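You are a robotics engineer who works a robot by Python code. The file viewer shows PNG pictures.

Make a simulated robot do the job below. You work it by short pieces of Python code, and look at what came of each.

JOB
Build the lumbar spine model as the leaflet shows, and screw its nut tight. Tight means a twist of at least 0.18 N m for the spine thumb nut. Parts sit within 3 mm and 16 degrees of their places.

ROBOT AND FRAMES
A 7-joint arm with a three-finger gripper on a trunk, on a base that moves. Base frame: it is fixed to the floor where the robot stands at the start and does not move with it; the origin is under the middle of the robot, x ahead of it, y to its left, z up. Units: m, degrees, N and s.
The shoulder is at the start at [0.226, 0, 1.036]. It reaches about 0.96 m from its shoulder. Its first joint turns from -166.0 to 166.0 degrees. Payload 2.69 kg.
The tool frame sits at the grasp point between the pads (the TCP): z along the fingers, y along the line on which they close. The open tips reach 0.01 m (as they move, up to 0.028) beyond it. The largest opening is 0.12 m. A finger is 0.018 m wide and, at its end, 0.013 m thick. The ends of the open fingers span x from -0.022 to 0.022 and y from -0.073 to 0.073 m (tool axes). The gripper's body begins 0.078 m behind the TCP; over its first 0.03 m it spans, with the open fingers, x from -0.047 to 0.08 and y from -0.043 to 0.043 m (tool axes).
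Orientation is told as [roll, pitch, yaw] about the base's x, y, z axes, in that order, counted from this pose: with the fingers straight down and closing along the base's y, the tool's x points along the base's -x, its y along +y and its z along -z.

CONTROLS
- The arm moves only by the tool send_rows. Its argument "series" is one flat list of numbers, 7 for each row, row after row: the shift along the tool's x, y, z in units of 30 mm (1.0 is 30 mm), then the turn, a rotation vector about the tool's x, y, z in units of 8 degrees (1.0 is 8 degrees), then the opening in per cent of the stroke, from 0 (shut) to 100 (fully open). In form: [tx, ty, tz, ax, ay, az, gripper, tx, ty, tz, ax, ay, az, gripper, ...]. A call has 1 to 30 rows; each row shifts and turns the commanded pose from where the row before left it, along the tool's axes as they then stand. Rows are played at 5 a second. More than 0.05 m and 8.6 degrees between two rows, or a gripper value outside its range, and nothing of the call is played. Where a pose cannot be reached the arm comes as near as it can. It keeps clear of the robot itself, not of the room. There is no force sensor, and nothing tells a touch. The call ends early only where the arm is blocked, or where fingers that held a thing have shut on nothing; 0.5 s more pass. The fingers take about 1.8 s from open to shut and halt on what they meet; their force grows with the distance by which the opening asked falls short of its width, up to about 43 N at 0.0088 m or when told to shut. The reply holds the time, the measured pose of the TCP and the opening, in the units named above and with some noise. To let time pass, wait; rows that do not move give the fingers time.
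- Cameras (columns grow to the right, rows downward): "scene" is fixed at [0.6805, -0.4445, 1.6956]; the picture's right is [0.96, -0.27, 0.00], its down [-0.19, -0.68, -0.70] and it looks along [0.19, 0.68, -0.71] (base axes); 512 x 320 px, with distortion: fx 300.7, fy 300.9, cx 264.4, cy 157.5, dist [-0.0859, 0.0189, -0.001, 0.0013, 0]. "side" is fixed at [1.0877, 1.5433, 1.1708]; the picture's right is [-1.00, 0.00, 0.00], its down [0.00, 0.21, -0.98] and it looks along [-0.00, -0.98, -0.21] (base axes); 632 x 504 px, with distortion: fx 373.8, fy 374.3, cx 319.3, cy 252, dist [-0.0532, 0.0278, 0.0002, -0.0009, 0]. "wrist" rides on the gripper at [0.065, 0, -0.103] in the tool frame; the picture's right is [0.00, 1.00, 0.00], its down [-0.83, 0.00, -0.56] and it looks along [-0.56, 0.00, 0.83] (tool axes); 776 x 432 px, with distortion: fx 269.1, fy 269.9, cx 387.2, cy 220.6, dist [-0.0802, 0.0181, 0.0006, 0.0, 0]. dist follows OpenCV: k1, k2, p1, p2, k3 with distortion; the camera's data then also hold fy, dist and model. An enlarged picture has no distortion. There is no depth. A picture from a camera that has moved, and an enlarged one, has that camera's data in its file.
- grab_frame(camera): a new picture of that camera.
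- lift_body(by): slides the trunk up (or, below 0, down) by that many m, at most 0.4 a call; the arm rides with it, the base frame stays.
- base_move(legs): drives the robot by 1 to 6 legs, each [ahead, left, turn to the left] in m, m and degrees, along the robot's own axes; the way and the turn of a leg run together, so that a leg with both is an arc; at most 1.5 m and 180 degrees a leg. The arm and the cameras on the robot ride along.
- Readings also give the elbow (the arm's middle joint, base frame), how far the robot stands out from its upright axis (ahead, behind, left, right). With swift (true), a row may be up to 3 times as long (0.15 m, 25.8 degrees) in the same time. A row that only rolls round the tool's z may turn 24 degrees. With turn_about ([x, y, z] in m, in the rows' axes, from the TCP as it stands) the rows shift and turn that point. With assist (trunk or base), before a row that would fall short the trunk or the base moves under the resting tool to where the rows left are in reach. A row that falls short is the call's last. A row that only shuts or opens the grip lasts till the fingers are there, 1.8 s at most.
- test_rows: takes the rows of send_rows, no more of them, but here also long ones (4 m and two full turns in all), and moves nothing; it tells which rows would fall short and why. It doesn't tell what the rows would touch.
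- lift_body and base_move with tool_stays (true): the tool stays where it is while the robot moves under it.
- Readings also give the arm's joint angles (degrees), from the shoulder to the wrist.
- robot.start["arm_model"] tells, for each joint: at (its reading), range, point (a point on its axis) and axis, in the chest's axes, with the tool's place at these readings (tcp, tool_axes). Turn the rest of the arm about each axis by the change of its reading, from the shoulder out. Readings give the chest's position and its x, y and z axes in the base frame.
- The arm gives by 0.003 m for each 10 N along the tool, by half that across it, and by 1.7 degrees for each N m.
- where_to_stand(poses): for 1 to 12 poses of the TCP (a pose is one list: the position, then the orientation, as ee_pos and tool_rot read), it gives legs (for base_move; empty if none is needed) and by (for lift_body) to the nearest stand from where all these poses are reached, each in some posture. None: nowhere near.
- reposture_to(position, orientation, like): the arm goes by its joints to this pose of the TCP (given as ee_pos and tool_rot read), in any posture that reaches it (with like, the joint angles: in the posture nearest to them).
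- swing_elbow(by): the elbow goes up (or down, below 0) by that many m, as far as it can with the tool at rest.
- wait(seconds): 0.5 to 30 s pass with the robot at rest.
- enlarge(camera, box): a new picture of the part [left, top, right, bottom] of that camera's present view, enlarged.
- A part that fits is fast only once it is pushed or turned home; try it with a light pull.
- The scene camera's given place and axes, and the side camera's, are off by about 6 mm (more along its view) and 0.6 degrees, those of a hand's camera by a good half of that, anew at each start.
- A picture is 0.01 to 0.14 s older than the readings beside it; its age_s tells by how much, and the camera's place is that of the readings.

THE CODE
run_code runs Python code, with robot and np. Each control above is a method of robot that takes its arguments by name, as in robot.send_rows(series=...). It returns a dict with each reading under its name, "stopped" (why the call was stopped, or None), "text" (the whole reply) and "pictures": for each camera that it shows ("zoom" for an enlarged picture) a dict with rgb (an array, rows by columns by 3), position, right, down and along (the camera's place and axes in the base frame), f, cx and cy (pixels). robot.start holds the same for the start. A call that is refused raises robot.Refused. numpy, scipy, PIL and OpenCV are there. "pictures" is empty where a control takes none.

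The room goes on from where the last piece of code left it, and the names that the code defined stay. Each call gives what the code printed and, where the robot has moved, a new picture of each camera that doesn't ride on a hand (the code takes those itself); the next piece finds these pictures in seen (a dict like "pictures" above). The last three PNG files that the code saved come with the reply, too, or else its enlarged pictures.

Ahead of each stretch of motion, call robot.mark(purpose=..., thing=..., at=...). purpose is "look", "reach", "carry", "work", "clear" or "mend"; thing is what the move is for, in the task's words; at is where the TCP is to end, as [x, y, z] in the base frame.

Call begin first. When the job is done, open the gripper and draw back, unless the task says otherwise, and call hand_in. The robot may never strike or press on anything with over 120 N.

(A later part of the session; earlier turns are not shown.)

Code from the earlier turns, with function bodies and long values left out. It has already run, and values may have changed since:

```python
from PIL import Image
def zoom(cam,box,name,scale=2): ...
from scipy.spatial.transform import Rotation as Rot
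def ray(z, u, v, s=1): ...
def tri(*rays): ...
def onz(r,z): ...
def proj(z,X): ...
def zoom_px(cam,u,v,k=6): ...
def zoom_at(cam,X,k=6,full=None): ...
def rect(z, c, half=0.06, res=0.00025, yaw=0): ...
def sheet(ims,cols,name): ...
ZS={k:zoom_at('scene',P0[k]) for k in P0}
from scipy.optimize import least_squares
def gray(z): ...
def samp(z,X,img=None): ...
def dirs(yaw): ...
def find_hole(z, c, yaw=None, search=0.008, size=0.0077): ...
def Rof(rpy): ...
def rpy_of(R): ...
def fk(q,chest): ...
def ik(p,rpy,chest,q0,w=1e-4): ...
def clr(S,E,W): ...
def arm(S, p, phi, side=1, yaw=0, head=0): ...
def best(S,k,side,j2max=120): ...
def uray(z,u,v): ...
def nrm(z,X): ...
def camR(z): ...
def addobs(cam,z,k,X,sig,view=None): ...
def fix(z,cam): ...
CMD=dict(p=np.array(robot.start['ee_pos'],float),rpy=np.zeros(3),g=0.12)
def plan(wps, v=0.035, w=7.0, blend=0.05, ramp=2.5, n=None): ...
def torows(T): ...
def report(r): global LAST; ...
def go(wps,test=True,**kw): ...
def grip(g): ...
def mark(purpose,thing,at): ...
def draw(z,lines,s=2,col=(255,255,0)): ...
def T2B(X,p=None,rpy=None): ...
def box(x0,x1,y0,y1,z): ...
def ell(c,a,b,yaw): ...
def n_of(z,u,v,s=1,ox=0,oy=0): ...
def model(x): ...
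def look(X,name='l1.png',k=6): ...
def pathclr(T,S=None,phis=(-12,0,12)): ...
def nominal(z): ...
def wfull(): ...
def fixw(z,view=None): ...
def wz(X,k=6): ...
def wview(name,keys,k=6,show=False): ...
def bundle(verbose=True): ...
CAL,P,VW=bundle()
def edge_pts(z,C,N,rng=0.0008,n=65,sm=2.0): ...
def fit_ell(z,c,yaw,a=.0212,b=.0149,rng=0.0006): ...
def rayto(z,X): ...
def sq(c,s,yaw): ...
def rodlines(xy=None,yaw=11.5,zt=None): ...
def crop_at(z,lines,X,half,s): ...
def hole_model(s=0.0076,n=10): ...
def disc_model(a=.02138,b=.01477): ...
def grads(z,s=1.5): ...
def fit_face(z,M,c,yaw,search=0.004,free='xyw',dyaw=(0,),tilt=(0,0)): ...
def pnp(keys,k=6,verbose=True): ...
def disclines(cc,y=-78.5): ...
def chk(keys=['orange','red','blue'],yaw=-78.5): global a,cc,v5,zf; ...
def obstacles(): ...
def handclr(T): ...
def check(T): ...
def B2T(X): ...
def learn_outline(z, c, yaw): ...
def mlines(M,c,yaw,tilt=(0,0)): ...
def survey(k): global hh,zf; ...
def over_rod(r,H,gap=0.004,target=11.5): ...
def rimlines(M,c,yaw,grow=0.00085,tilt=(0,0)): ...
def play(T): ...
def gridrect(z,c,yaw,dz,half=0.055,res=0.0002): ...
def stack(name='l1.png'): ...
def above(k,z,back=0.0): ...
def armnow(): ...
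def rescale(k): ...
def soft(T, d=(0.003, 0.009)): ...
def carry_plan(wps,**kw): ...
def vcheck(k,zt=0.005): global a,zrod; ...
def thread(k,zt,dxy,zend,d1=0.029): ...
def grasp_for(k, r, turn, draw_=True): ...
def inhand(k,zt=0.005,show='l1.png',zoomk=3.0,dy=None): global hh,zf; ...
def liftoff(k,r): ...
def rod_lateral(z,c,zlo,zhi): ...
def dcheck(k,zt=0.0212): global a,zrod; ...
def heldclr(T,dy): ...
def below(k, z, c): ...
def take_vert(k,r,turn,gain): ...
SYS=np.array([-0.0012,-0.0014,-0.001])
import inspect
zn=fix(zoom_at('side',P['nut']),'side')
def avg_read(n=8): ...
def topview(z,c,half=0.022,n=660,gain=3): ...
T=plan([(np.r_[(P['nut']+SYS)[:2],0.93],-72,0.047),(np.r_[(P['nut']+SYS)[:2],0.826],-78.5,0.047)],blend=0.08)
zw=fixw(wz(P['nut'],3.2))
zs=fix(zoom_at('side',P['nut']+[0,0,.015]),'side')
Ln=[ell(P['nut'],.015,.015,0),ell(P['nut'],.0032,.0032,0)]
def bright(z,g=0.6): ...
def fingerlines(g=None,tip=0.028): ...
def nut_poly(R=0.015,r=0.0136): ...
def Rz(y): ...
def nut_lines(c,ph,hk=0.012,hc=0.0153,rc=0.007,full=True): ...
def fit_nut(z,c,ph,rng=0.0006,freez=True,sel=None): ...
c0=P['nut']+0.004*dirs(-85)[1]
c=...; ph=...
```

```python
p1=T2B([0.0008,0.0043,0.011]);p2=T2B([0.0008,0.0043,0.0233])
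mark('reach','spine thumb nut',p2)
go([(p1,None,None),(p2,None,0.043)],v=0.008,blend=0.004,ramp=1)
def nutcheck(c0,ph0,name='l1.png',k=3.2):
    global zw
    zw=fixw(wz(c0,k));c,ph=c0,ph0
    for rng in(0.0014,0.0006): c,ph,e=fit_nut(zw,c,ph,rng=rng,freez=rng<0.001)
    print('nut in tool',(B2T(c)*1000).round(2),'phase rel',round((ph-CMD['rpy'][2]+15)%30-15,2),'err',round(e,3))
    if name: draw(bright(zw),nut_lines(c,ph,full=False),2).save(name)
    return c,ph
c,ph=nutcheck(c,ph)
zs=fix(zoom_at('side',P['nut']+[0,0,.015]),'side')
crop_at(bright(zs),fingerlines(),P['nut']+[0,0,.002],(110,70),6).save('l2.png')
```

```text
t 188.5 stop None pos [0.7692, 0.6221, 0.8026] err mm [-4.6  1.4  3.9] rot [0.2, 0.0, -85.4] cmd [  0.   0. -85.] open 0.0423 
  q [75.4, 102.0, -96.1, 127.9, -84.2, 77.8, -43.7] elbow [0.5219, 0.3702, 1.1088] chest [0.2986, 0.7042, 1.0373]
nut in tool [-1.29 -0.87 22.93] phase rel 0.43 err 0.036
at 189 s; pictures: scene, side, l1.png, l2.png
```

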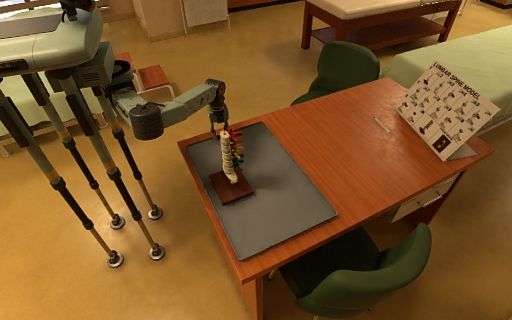

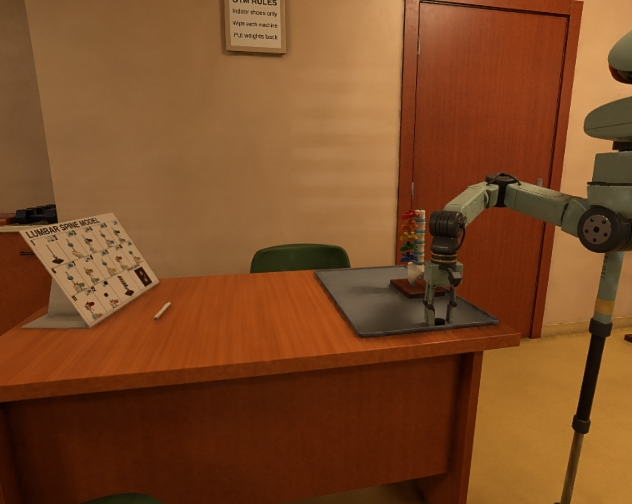

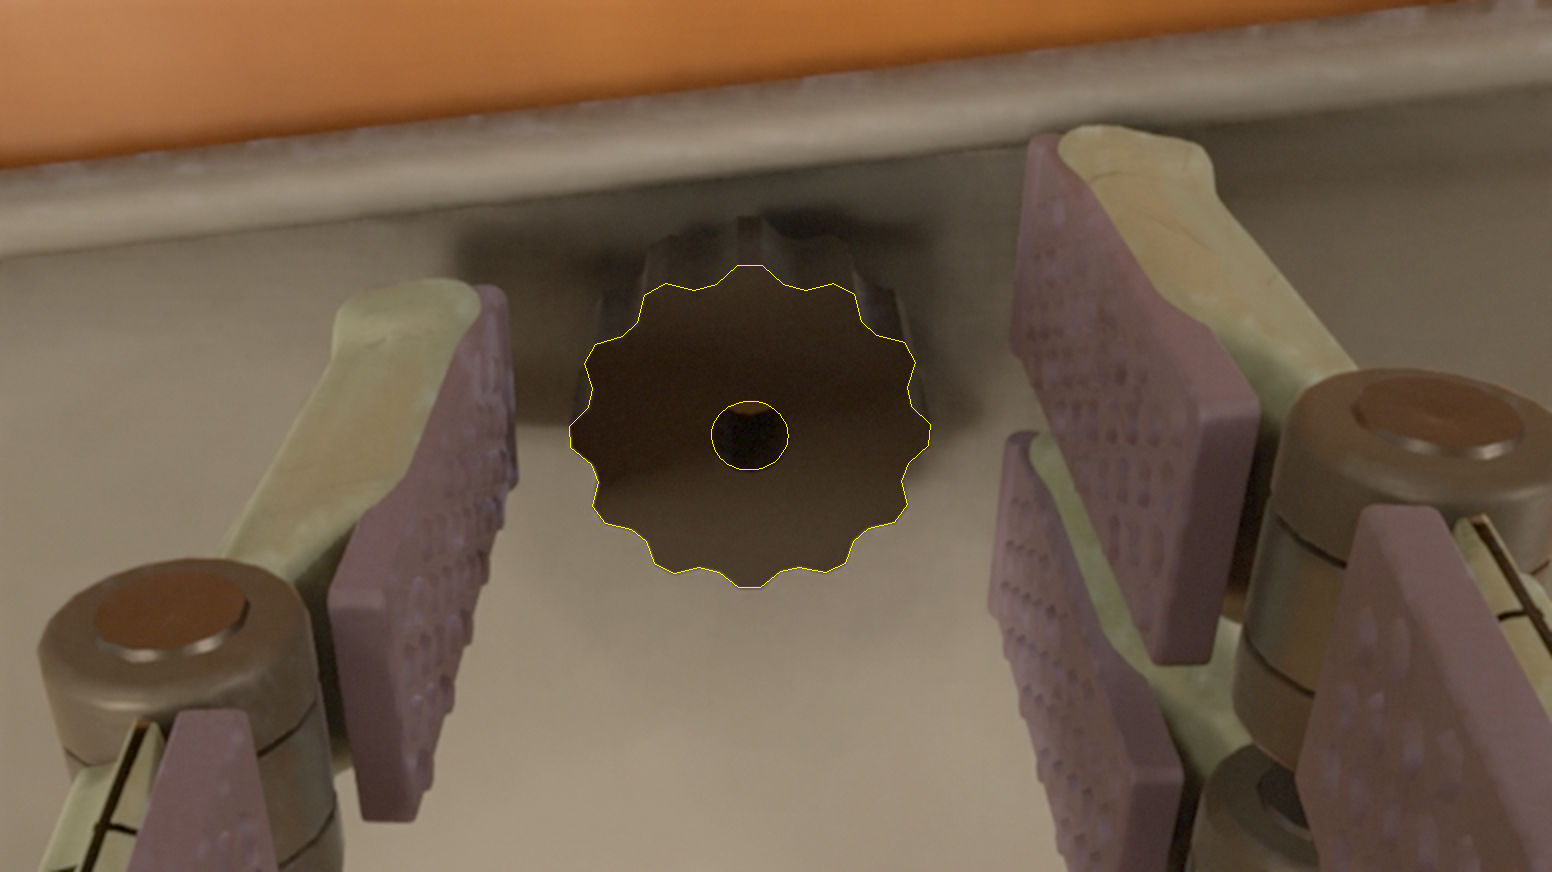

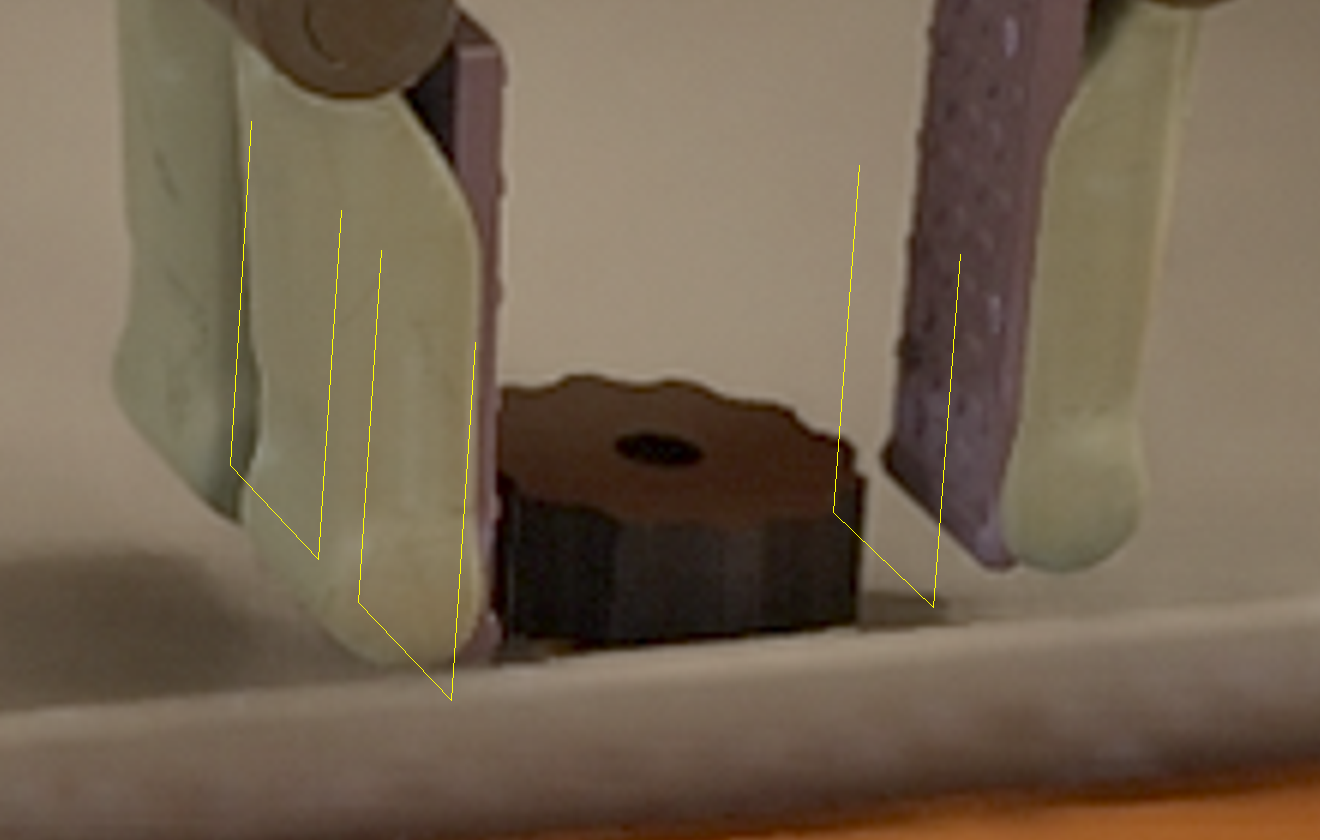

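```python
def pix_ray(z,u,v):
    return np.array(z['right'])*(u-z['cx'])/z['f']+np.array(z['down'])*(v-z['cy'])/z['f']+np.array(z['along'])
off=P['nut']-c
n1=np.cross(pix_ray(zw,0,129),pix_ray(zw,776,57.5));p1_=zw['position']+off
u0,v0=proj(zs,P['nut']+[0,0,.002])[0]-[110,70]
n2=np.cross(pix_ray(zs,u0,v0+710/6),pix_ray(zs,u0+220,v0+597/6));p2_=zs['position']
for yy in(-0.03,0,0.014,0.021,0.027,0.034):
    ey=dirs(-85)[1]
    X=np.linalg.solve(np.array([n1,n2,ey]),[n1@p1_,n2@p2_,ey@(CMD['p']+off)+yy])
    print(X.round(4),(B2T(X-off)*1000).round(1))
crop_at(bright(zw),fingerlines(),T2B([0.012,0.022,0.028]),(120,90),5).save('l1.png')
```

```text
[0.7405 0.6337 0.7724] [ 14.1 -30.   31.1]
[0.7701 0.6392 0.7723] [17.  -0.  31.2]
[0.7839 0.6418 0.7723] [18.3 14.  31.2]
[0.7908 0.643  0.7723] [19.  21.  31.2]
[0.7968 0.6441 0.7723] [19.6 27.  31.2]
[0.8037 0.6454 0.7723] [20.3 34.  31.2]
at 189 s; pictures: l1.png
```

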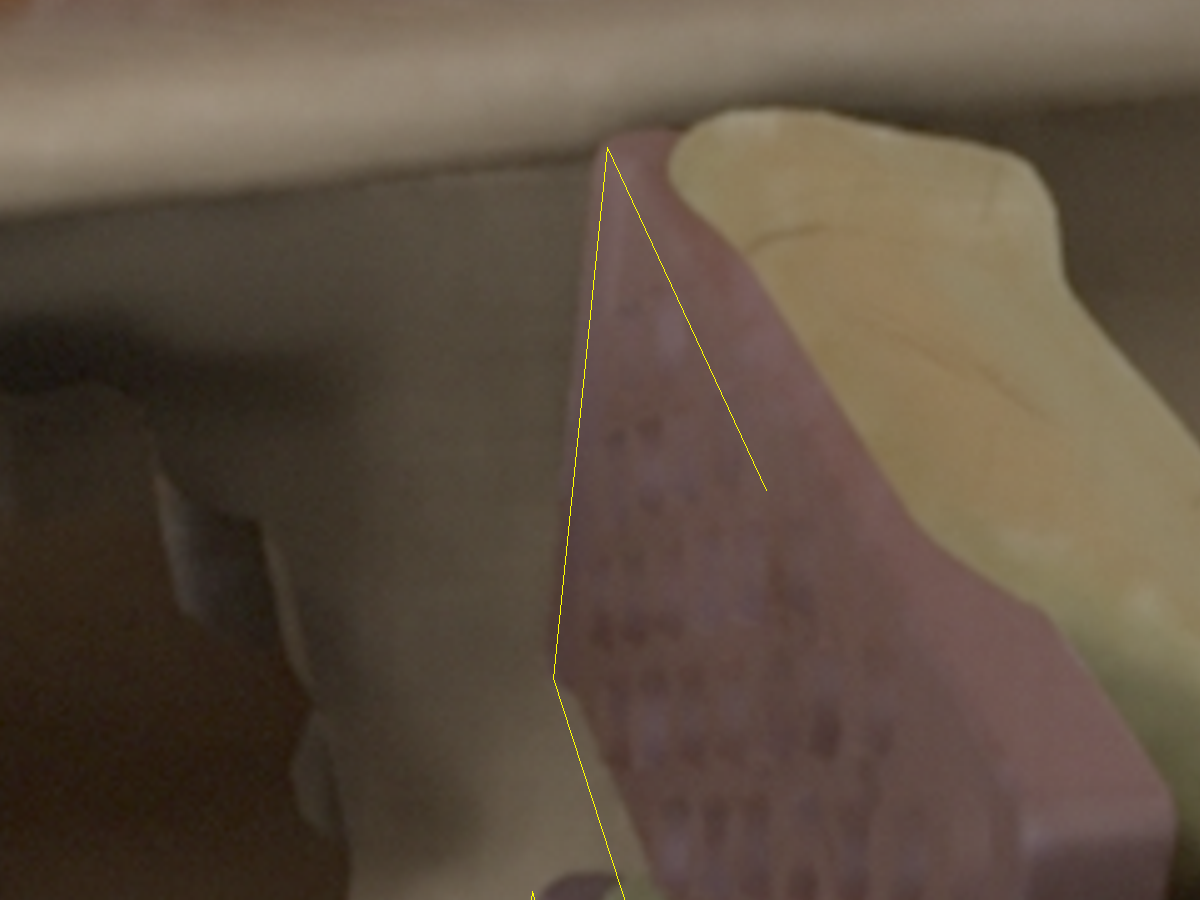

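```python
p2=T2B([-0.0009,-0.0005,0.0012])
go([(p2,None,0.036)],v=0.008,ramp=1,n=2)
c,ph=nutcheck(T2B([-0.0003,0.0,0.0212]),ph)
zs=fix(zoom_at('side',P['nut']+[0,0,.015]),'side')
crop_at(bright(zs),[],P['nut']+[0,0,.002],(110,70),6).save('l2.png')
```

```text
t 189.2 stop None pos [0.7734, 0.6225, 0.8021] err mm [-0.   2.8  4.6] rot [0.3, 0.3, -85.4] cmd [  0.   0. -85.] open 0.0367 
  q [75.5, 101.9, -96.0, 127.6, -84.0, 77.6, -44.1] elbow [0.5222, 0.3679, 1.1081] chest [0.2988, 0.7044, 1.0372]
nut in tool [-1.32 -2.84 23.04] phase rel 0.5 err 0.039
at 189 s; pictures: scene, side, l1.png, l2.png
```

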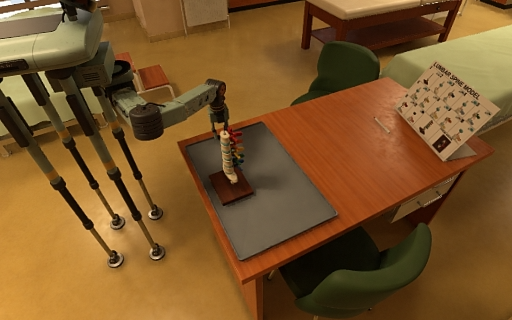

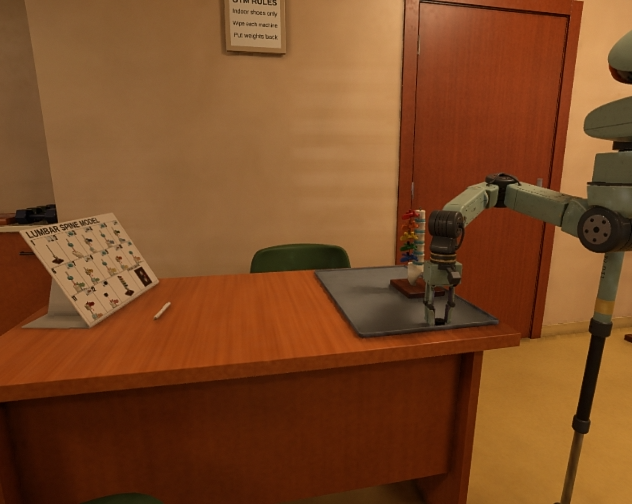

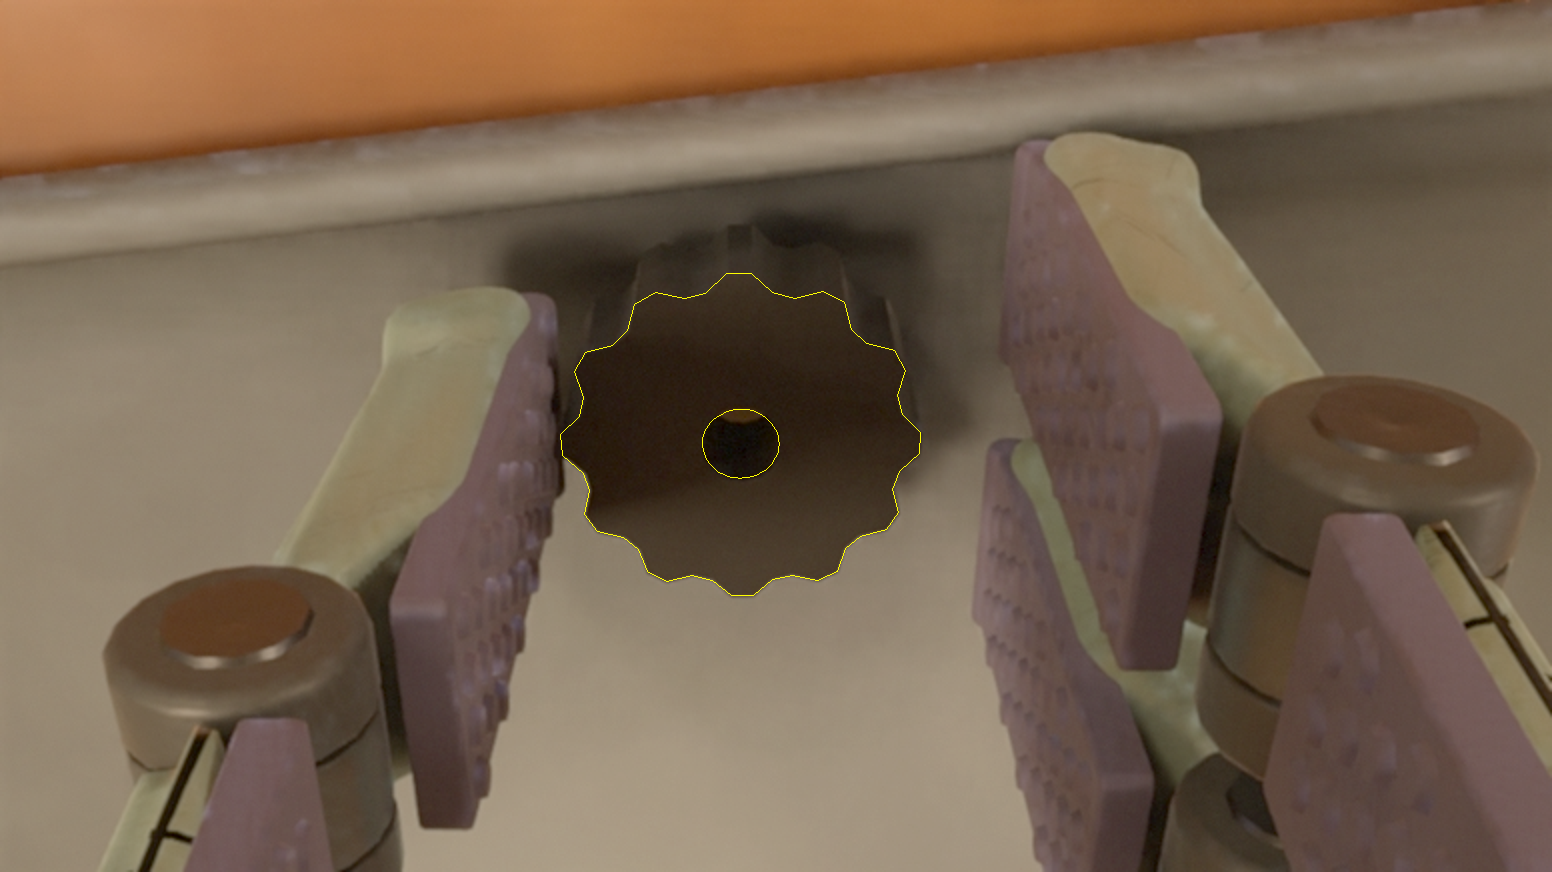

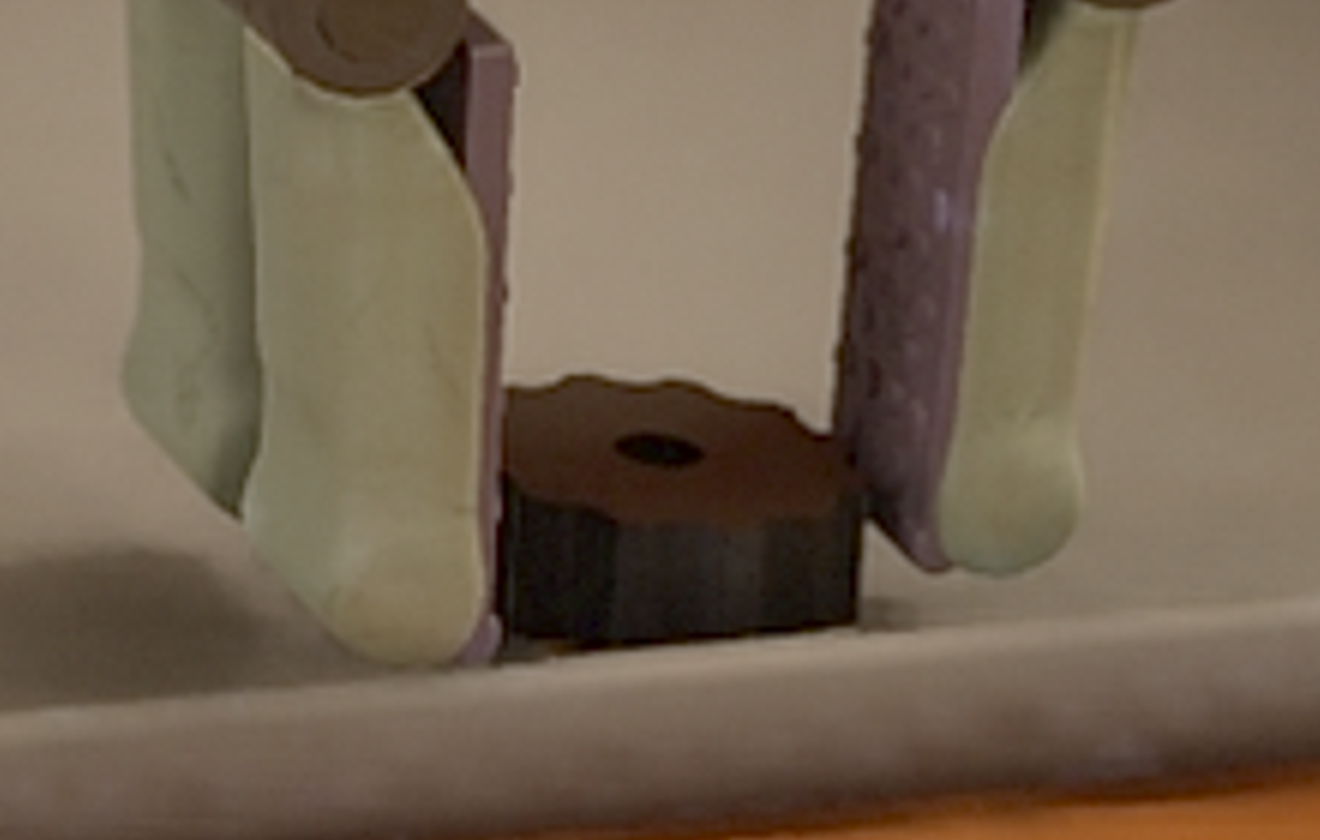

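```python
p1=T2B([0,0.0003,-0.0045]);p2=T2B([-0.0003,0.001,-0.006])
mark('mend','spine thumb nut',p2)
go([(p1,None,0.0365),(p2,-96,0.0365)],v=0.004,w=4,blend=0.002,ramp=1)
c,ph=nutcheck(T2B([0.001,0.0,0.0245]),ph)
zs=fix(zoom_at('side',P['nut']+[0,0,.015]),'side')
crop_at(bright(zs),[],P['nut']+[0,0,.002],(110,70),6).save('l2.png')
```

```text
t 190.5 stop None pos [0.7718, 0.6219, 0.8065] err mm [-2.6  2.4  3. ] rot [-0.2, 0.0, -96.4] cmd [  0.   0. -96.] open 0.0362 
  q [75.4, 102.9, -96.0, 127.7, -83.2, 77.6, -33.2] elbow [0.5207, 0.3727, 1.114] chest [0.2989, 0.7041, 1.0371]
nut in tool [-0.42 -0.97 26.36] phase rel 11.23 err 0.039
at 191 s; pictures: scene, side, l1.png, l2.png
```

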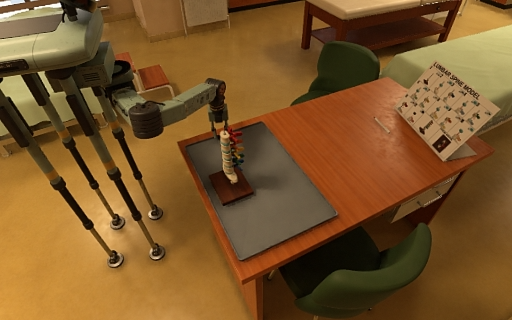

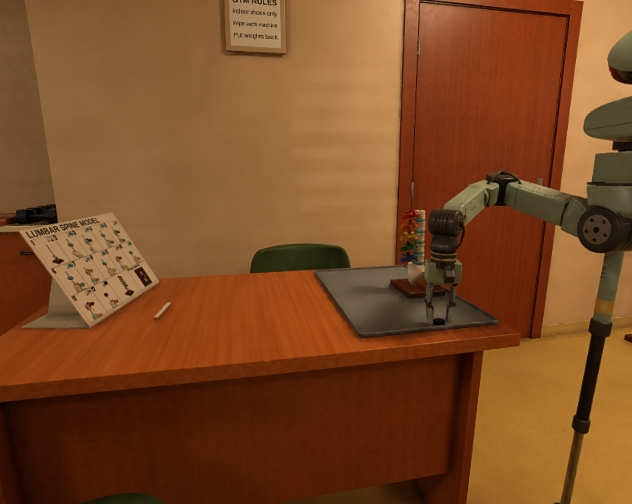

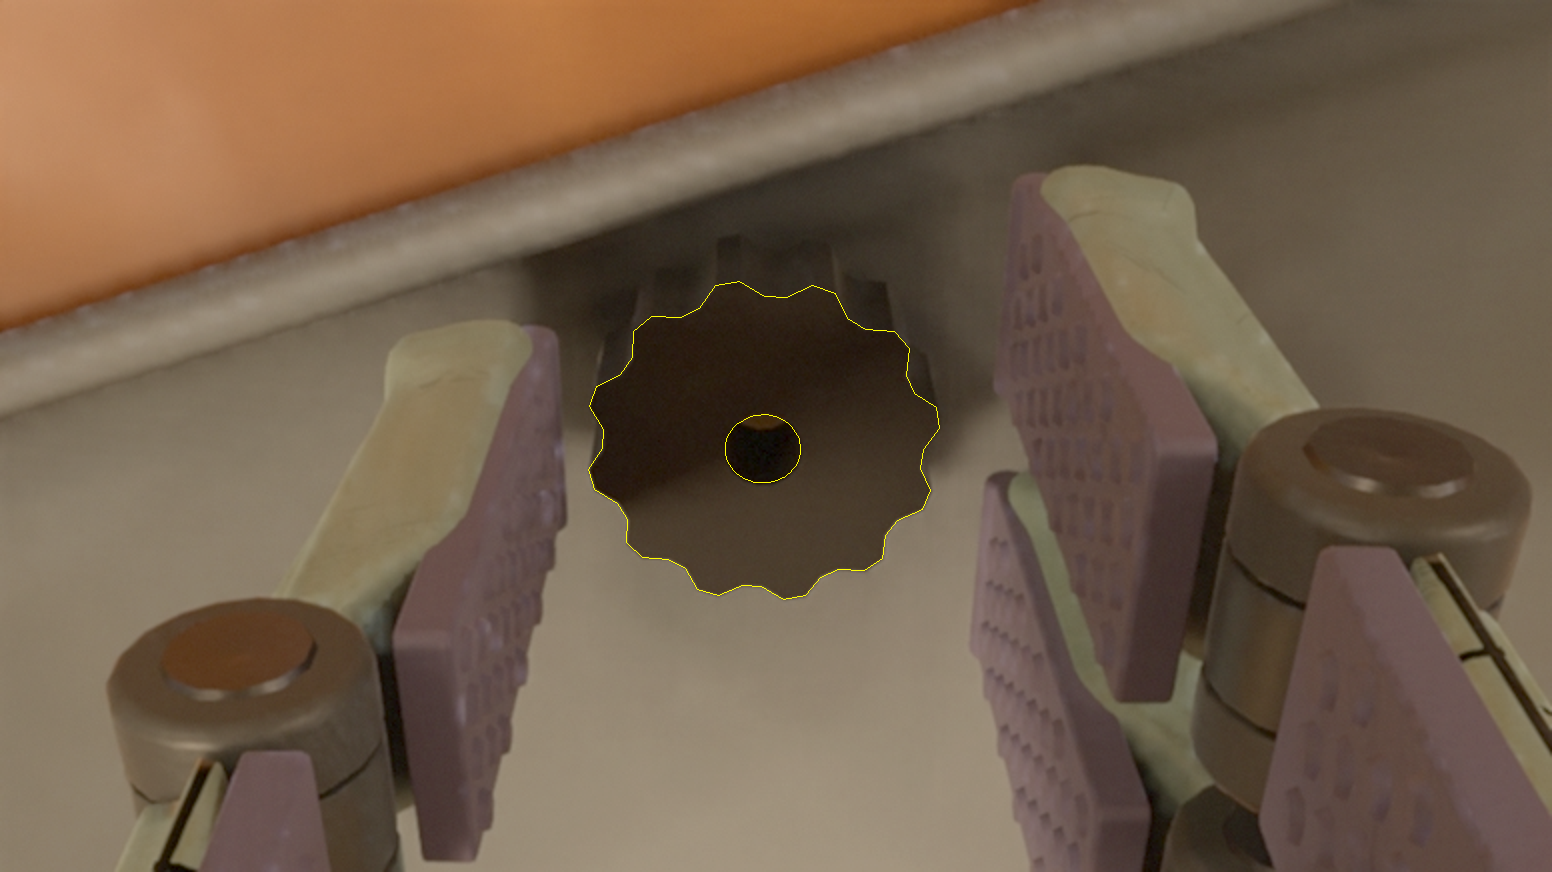

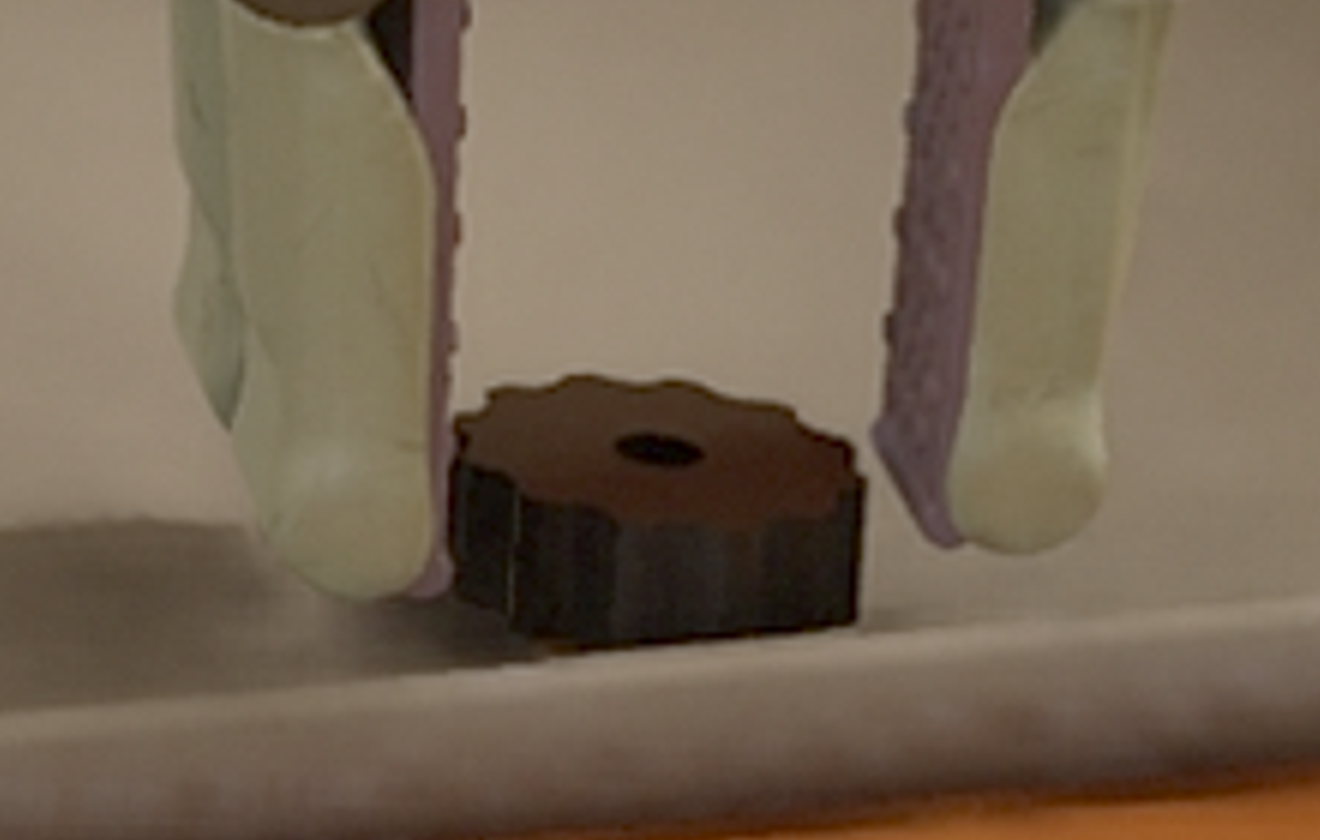

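```python
p2=T2B([-0.0005,-0.0006,0.0058])
mark('reach','spine thumb nut',p2)
go([(p2,None,None)],v=0.004,ramp=1)
c,ph=nutcheck(T2B([0.0002,0.0,0.020]),ph)
zs=fix(zoom_at('side',P['nut']+[0,0,.015]),'side')
crop_at(bright(zs),[],P['nut']+[0,0,.002],(110,70),6).save('l2.png')
```

```text
t 191.3 stop None pos [0.7717, 0.6199, 0.8005] err mm [-2.1  0.8  2.8] rot [-0.2, 0.0, -96.3] cmd [  0.   0. -96.] open 0.0362 
  q [75.4, 102.6, -96.6, 127.7, -83.9, 77.2, -33.2] elbow [0.5198, 0.3704, 1.1109] chest [0.299, 0.7042, 1.0371]
nut in tool [ 0.52 -0.93 21.7 ] phase rel 11.26 err 0.035
at 191 s; pictures: scene, side, l1.png, l2.png
```

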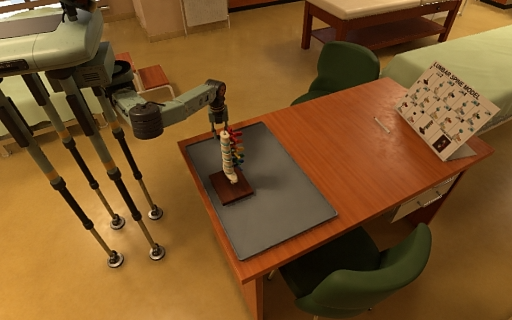

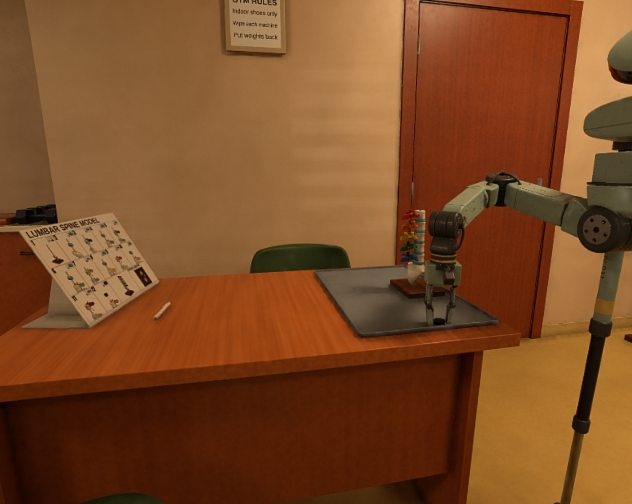

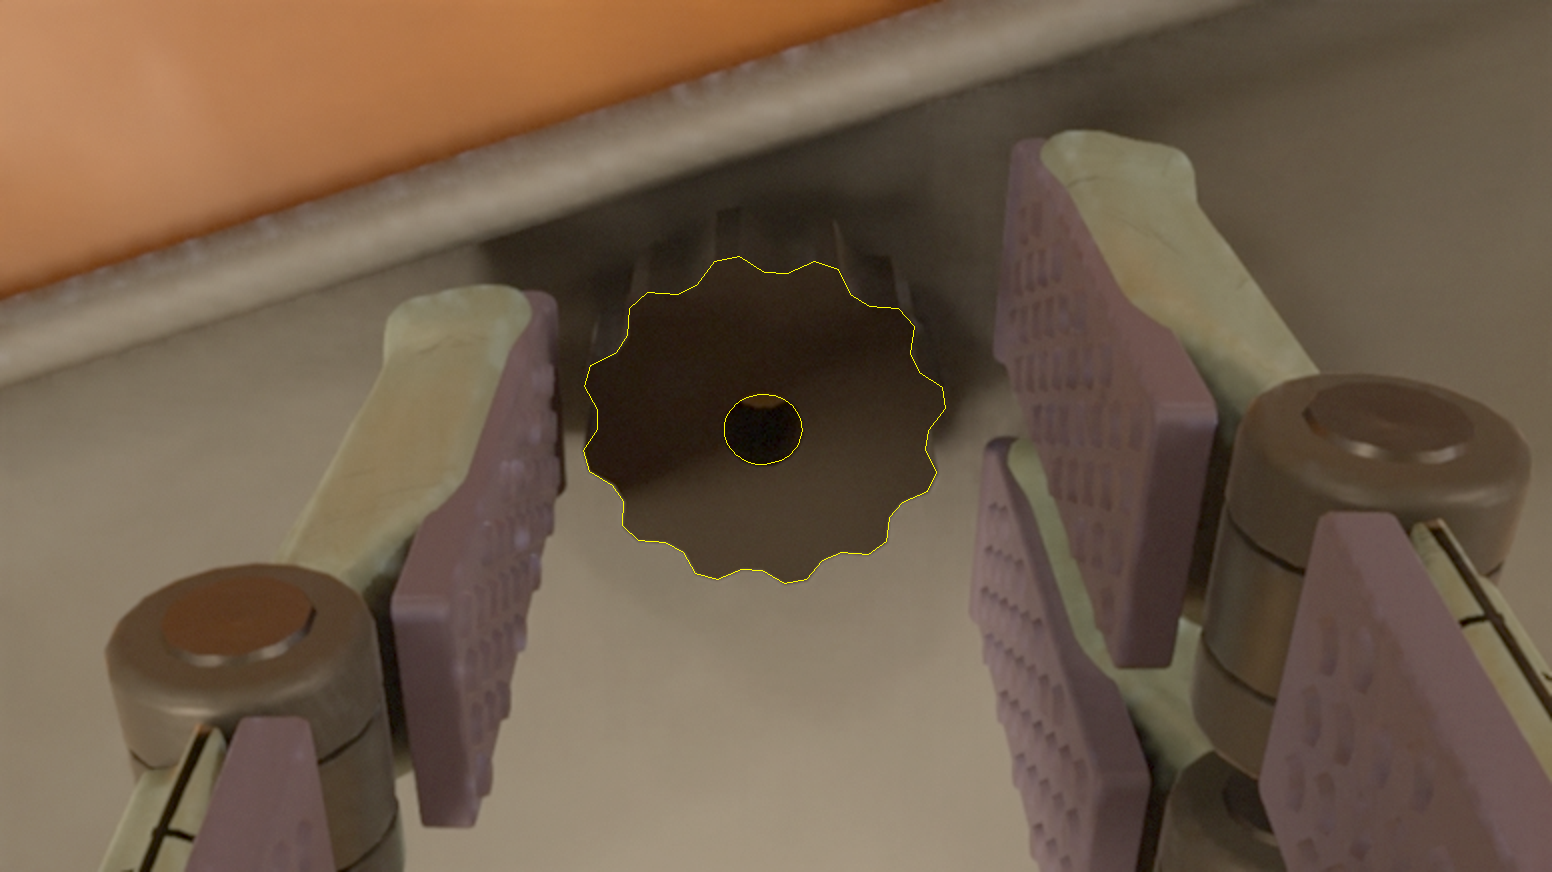

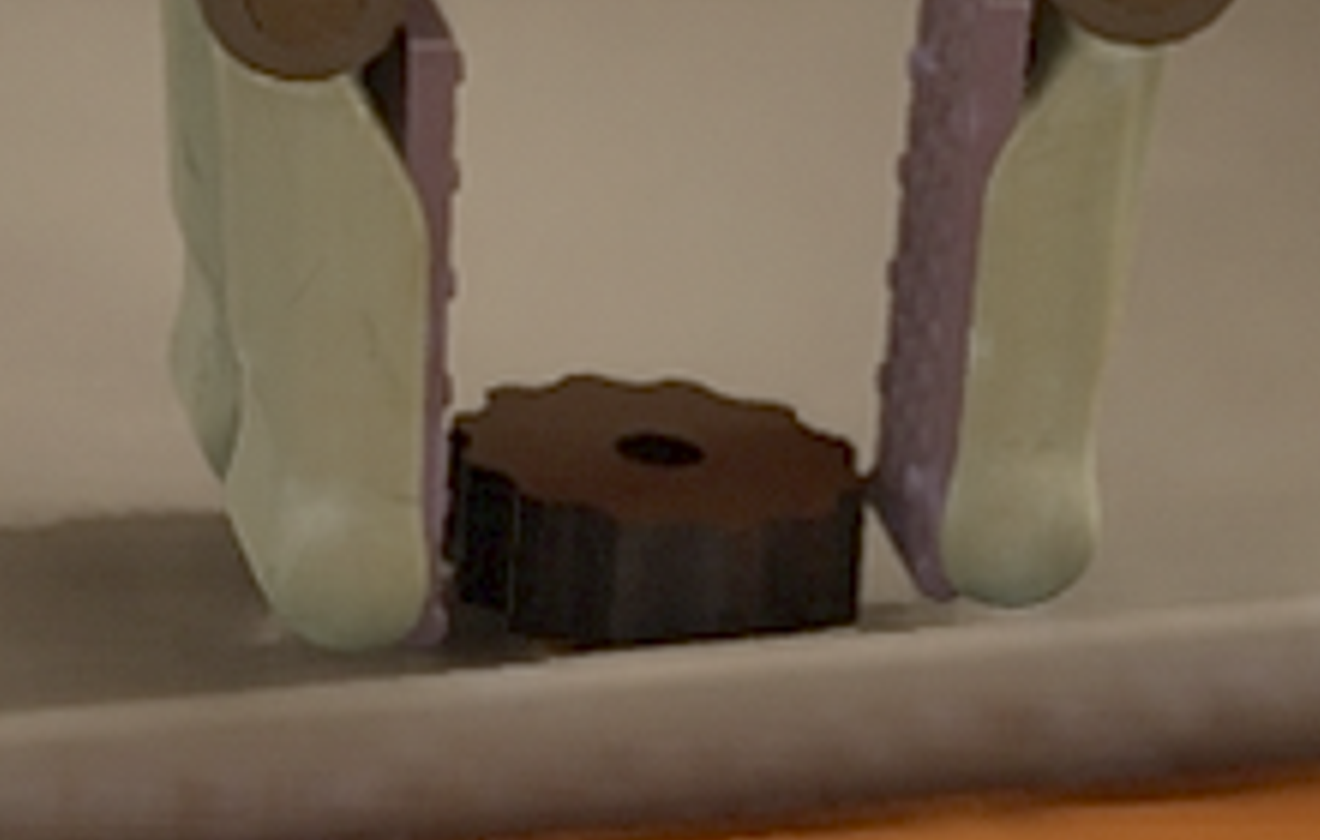

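```python
p2=T2B([0.0,-0.0004,0.0023])
T=np.array([np.r_[p2,CMD['rpy'],CMD['g']],np.r_[p2,CMD['rpy'],0.018]])
play(T)
c,ph=nutcheck(T2B([0.0005,0.0,0.0195]),ph+1.5)
zs=fix(zoom_at('side',P['nut']+[0,0,.015]),'side')
crop_at(bright(zs),[],P['nut']+[0,0,.002],(110,70),6).save('l2.png')
```

```text
t 192.3 stop None pos [0.7721, 0.6198, 0.7965] err mm [-1.3  0.7  1.1] rot [-0.2, 0.0, -96.3] cmd [  0.   0. -96.] open 0.0288 
  q [75.3, 102.3, -97.1, 127.7, -84.3, 77.0, -33.1] elbow [0.5233, 0.3713, 1.11] chest [0.299, 0.7042, 1.0371]
nut in tool [ 0.28  0.75 18.63] phase rel 11.51 err 0.04
at 192 s; pictures: scene, side, l1.png, l2.png
```

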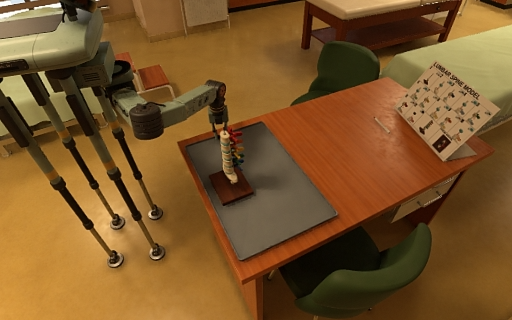

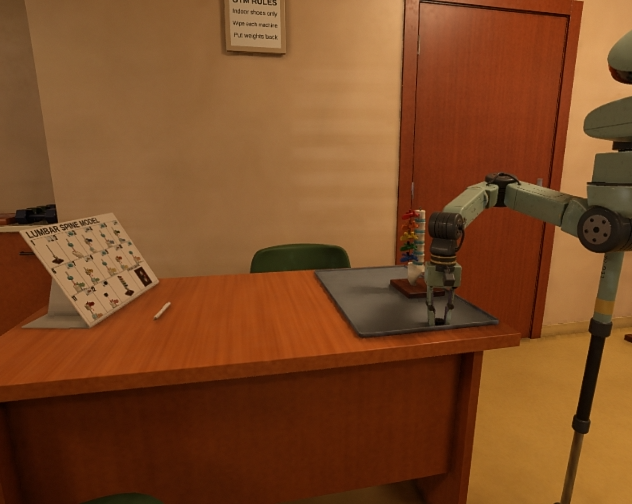

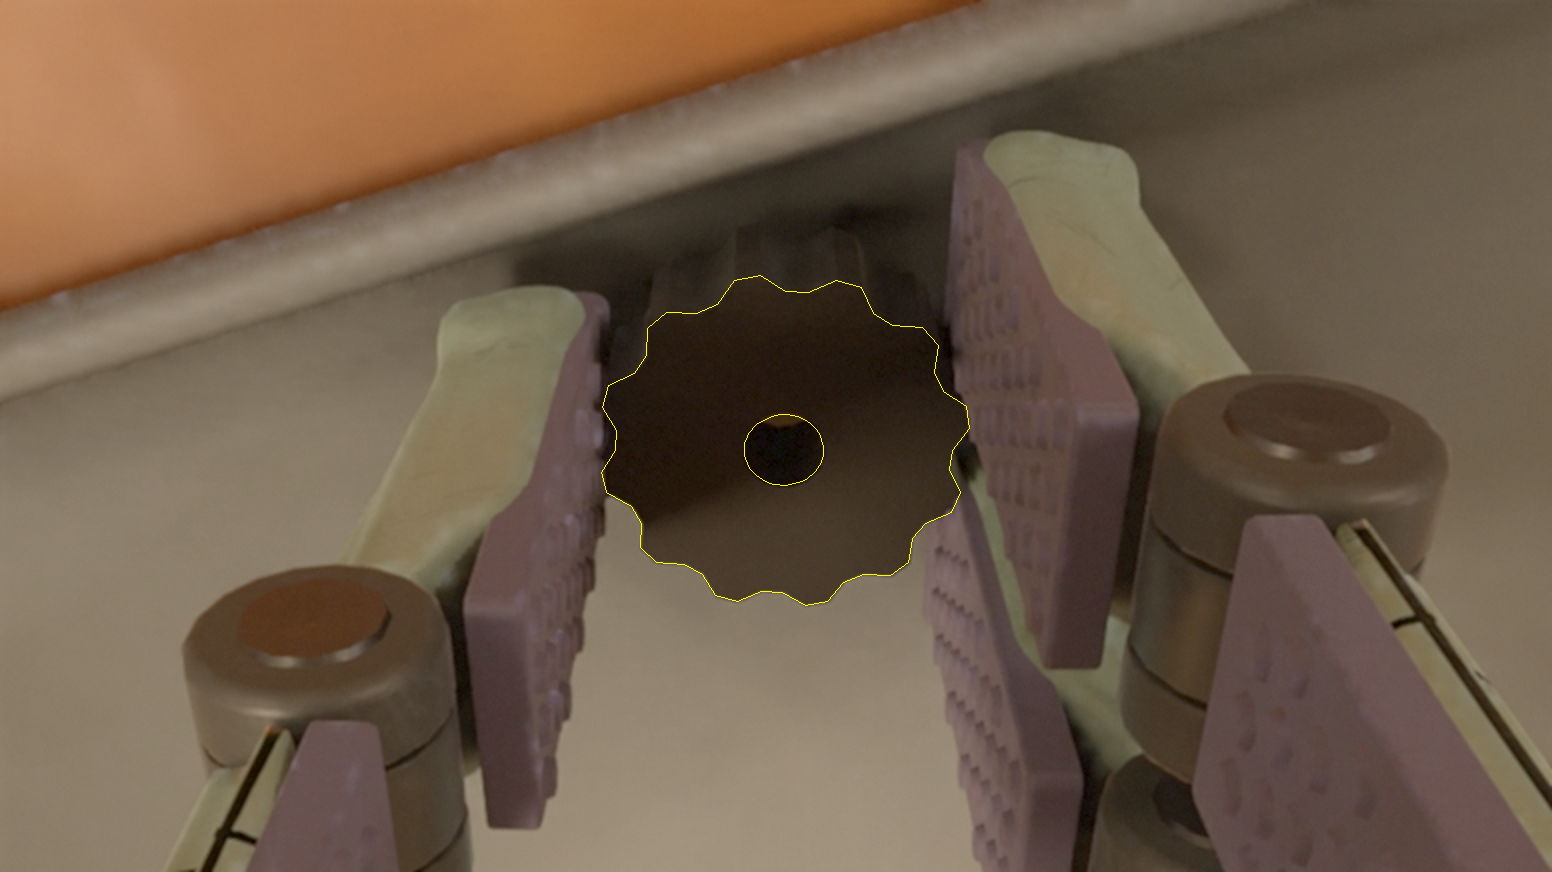

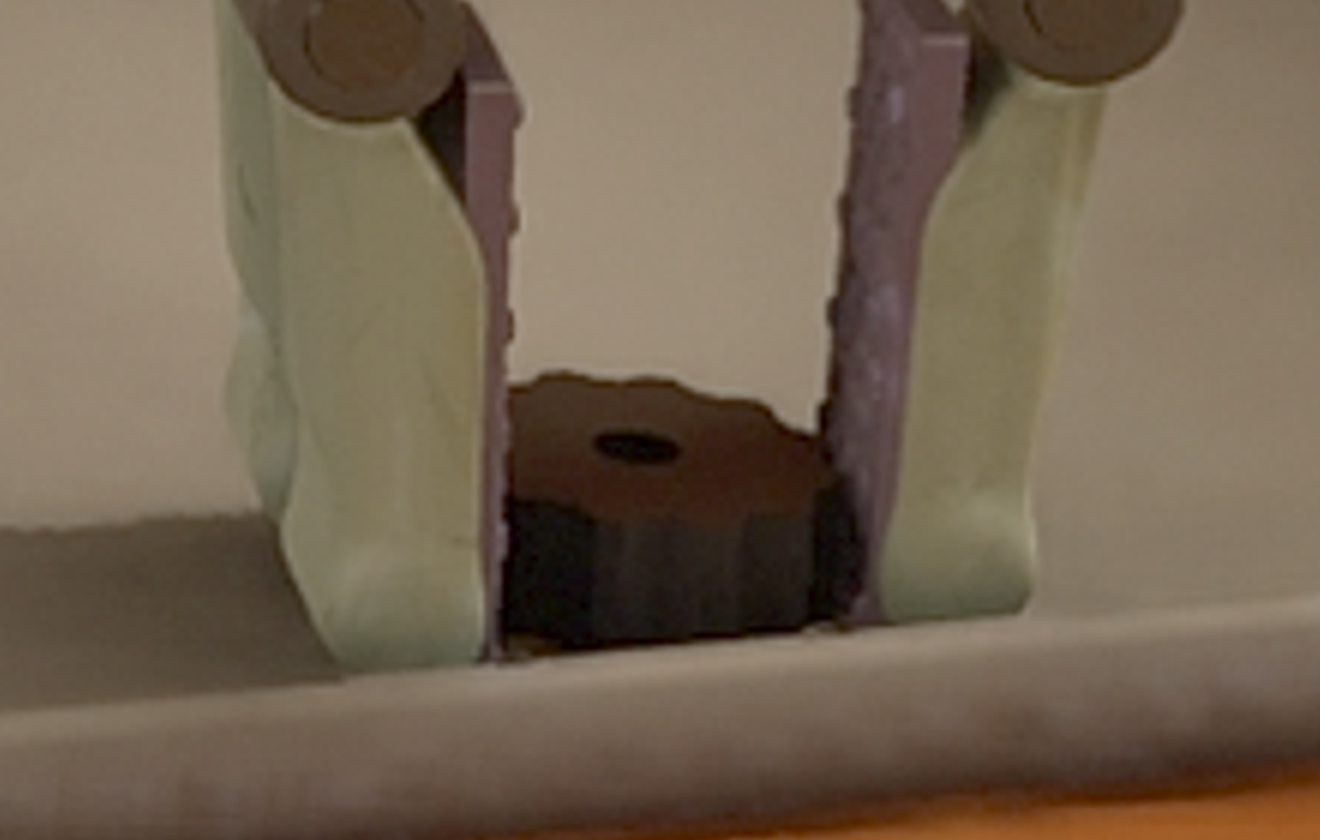

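```python
NT=B2T(c);NPH=ph-CMD['rpy'][2]
S=np.array(LAST['chest position'])+0.1*np.array(LAST['chest axes'][0])
print(arm(np.array([.423,.487,1.037]),[.758,.326,1.125],0,yaw=21.9)['q'].round(1))
for phi in(-10,0,10): print(arm(S,[.758,.326,1.09],phi,yaw=-25)['q'].round(1))
tg=np.r_[P['tip'][:2]+[0.001,-0.001],1.094]-np.r_[(Rof([0,0,-25])@NT)[:2],0]
p0=CMD['p']
T=carry_plan([(p0+[0,-0.005,0.07],-96,None),(np.r_[tg[0]+0.003,0.46,1.122],-40,None),(tg+[0,0,0.028],-25,None),(tg,-25,None)],blend=[0.04,0.09,0.022])
check(T);print(T[:,[0,1,2,5]].round(3))
```

```text
[  85.8  113.5  -55.3  105.4    nan  113.5 -167.5]
[  87.8  105.8  -63.6   80.4    nan  117.9 -155.5]
[  90.5  111.7  -70.3   80.4    nan  111.7 -157.4]
[  92.4  117.9  -77.2   80.4    nan  105.8 -160.1]
19 would fall short: row 15, 16 (row 15: the arm would meet the robot's body; short by 0.022 m and 3.0 degrees; another posture of the arm reaches the last pose; with assist the robot looks for a place from which the rows are in reach) 
arm [97, 97, 97, 96, 93, 96, 102, 112, 125, 141, 158, 175, 190, 200, 204, 204, 203, 192, 186] 
hand [165, 168, 174, 173, 166, 151, 132, 112, 96, 93, 104, 83, 68, 61, 55, 41, 38, 24, 15]
[[  0.773   0.619   0.798 -96.   ]
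 [  0.773   0.619   0.804 -96.   ]
 [  0.773   0.618   0.816 -96.   ]
 [  0.773   0.616   0.839 -95.969]
 [  0.773   0.608   0.872 -93.483]
 [  0.772   0.592   0.902 -88.016]
 [  0.771   0.575   0.931 -81.617]
 [  0.769   0.557   0.961 -75.218]
 [  0.768   0.539   0.99  -68.819]
 [  0.767   0.522   1.019 -62.42 ]
 [  0.766   0.504   1.049 -56.019]
 [  0.764   0.484   1.076 -49.603]
 [  0.763   0.459   1.099 -43.309]
 [  0.762   0.429   1.116 -37.534]
 [  0.761   0.396   1.122 -32.903]
 [  0.76    0.361   1.122 -29.105]
 [  0.76    0.332   1.12  -25.895]
 [  0.759   0.324   1.104 -25.   ]
 [  0.759   0.324   1.094 -25.   ]]
at 192 s; pictures: scene, side
```

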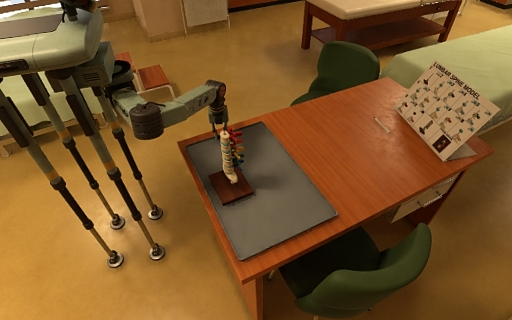

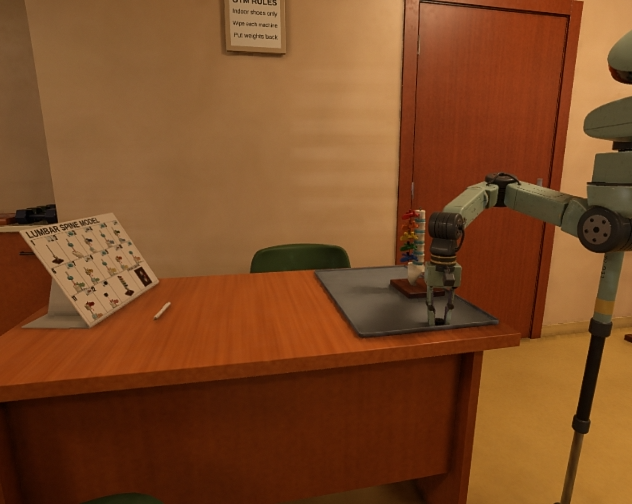

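```python
for dx,zt_,ym in[(0.003,1.112,0.44),(0.02,1.112,0.44),(0.04,1.112,0.44),(0.06,1.112,0.44),(0.04,1.118,0.46),(0.08,1.112,0.44)]:
    T=carry_plan([(p0+[0,-0.005,0.07],-96,None),(np.r_[tg[0]+dx,ym,zt_],-40,None),(np.r_[tg[:2],zt_],-25,None),(tg,-25,None)],blend=[0.04,0.09,0.022])
    print(dx,zt_,ym,robot.test_rows(series=torows(T))['text'][:110],min(handclr(T)[:-3]))
for d in[(0,0,0),(0,0,0.02),(0,0,0.04),(-0.02,0,0),(-0.04,0,0),(0,0.03,0),(0,0,-0.02)]:
    T=carry_plan([(p0+[0,-0.005,0.07],-96,None),(np.r_[tg[0]+0.06,0.44,1.11],-40,None),(tg+d,-25,None)],blend=[0.04,0.09])
    print(d,robot.test_rows(series=torows(T))['text'][:110])
```

```text
0.003 1.112 0.44 every row is in reach 33
0.02 1.112 0.44 every row is in reach 32
0.04 1.112 0.44 every row is in reach 33
0.06 1.112 0.44 every row is in reach 34
0.04 1.118 0.46 would fall short: row 16, 17 (row 16: the arm would meet the robot's body; short by 0.034 m and 3.0 degrees; a 38
0.08 1.112 0.44 every row is in reach 34
(0, 0, 0) every row is in reach
(0, 0, 0.02) would fall short: row 17, 18 (row 17: the arm would meet the robot's body; short by 0.017 m and 2.0 degrees; a
(0, 0, 0.04) would fall short: row 16, 17, 18, 19 (row 16: the arm would meet the robot's body; short by 0.02 m and 2.0 deg
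(-0.02, 0, 0) every row is in reach
(-0.04, 0, 0) every row is in reach
(0, 0.03, 0) every row is in reach
(0, 0, -0.02) every row is in reach
at 192 s; pictures: scene, side
```

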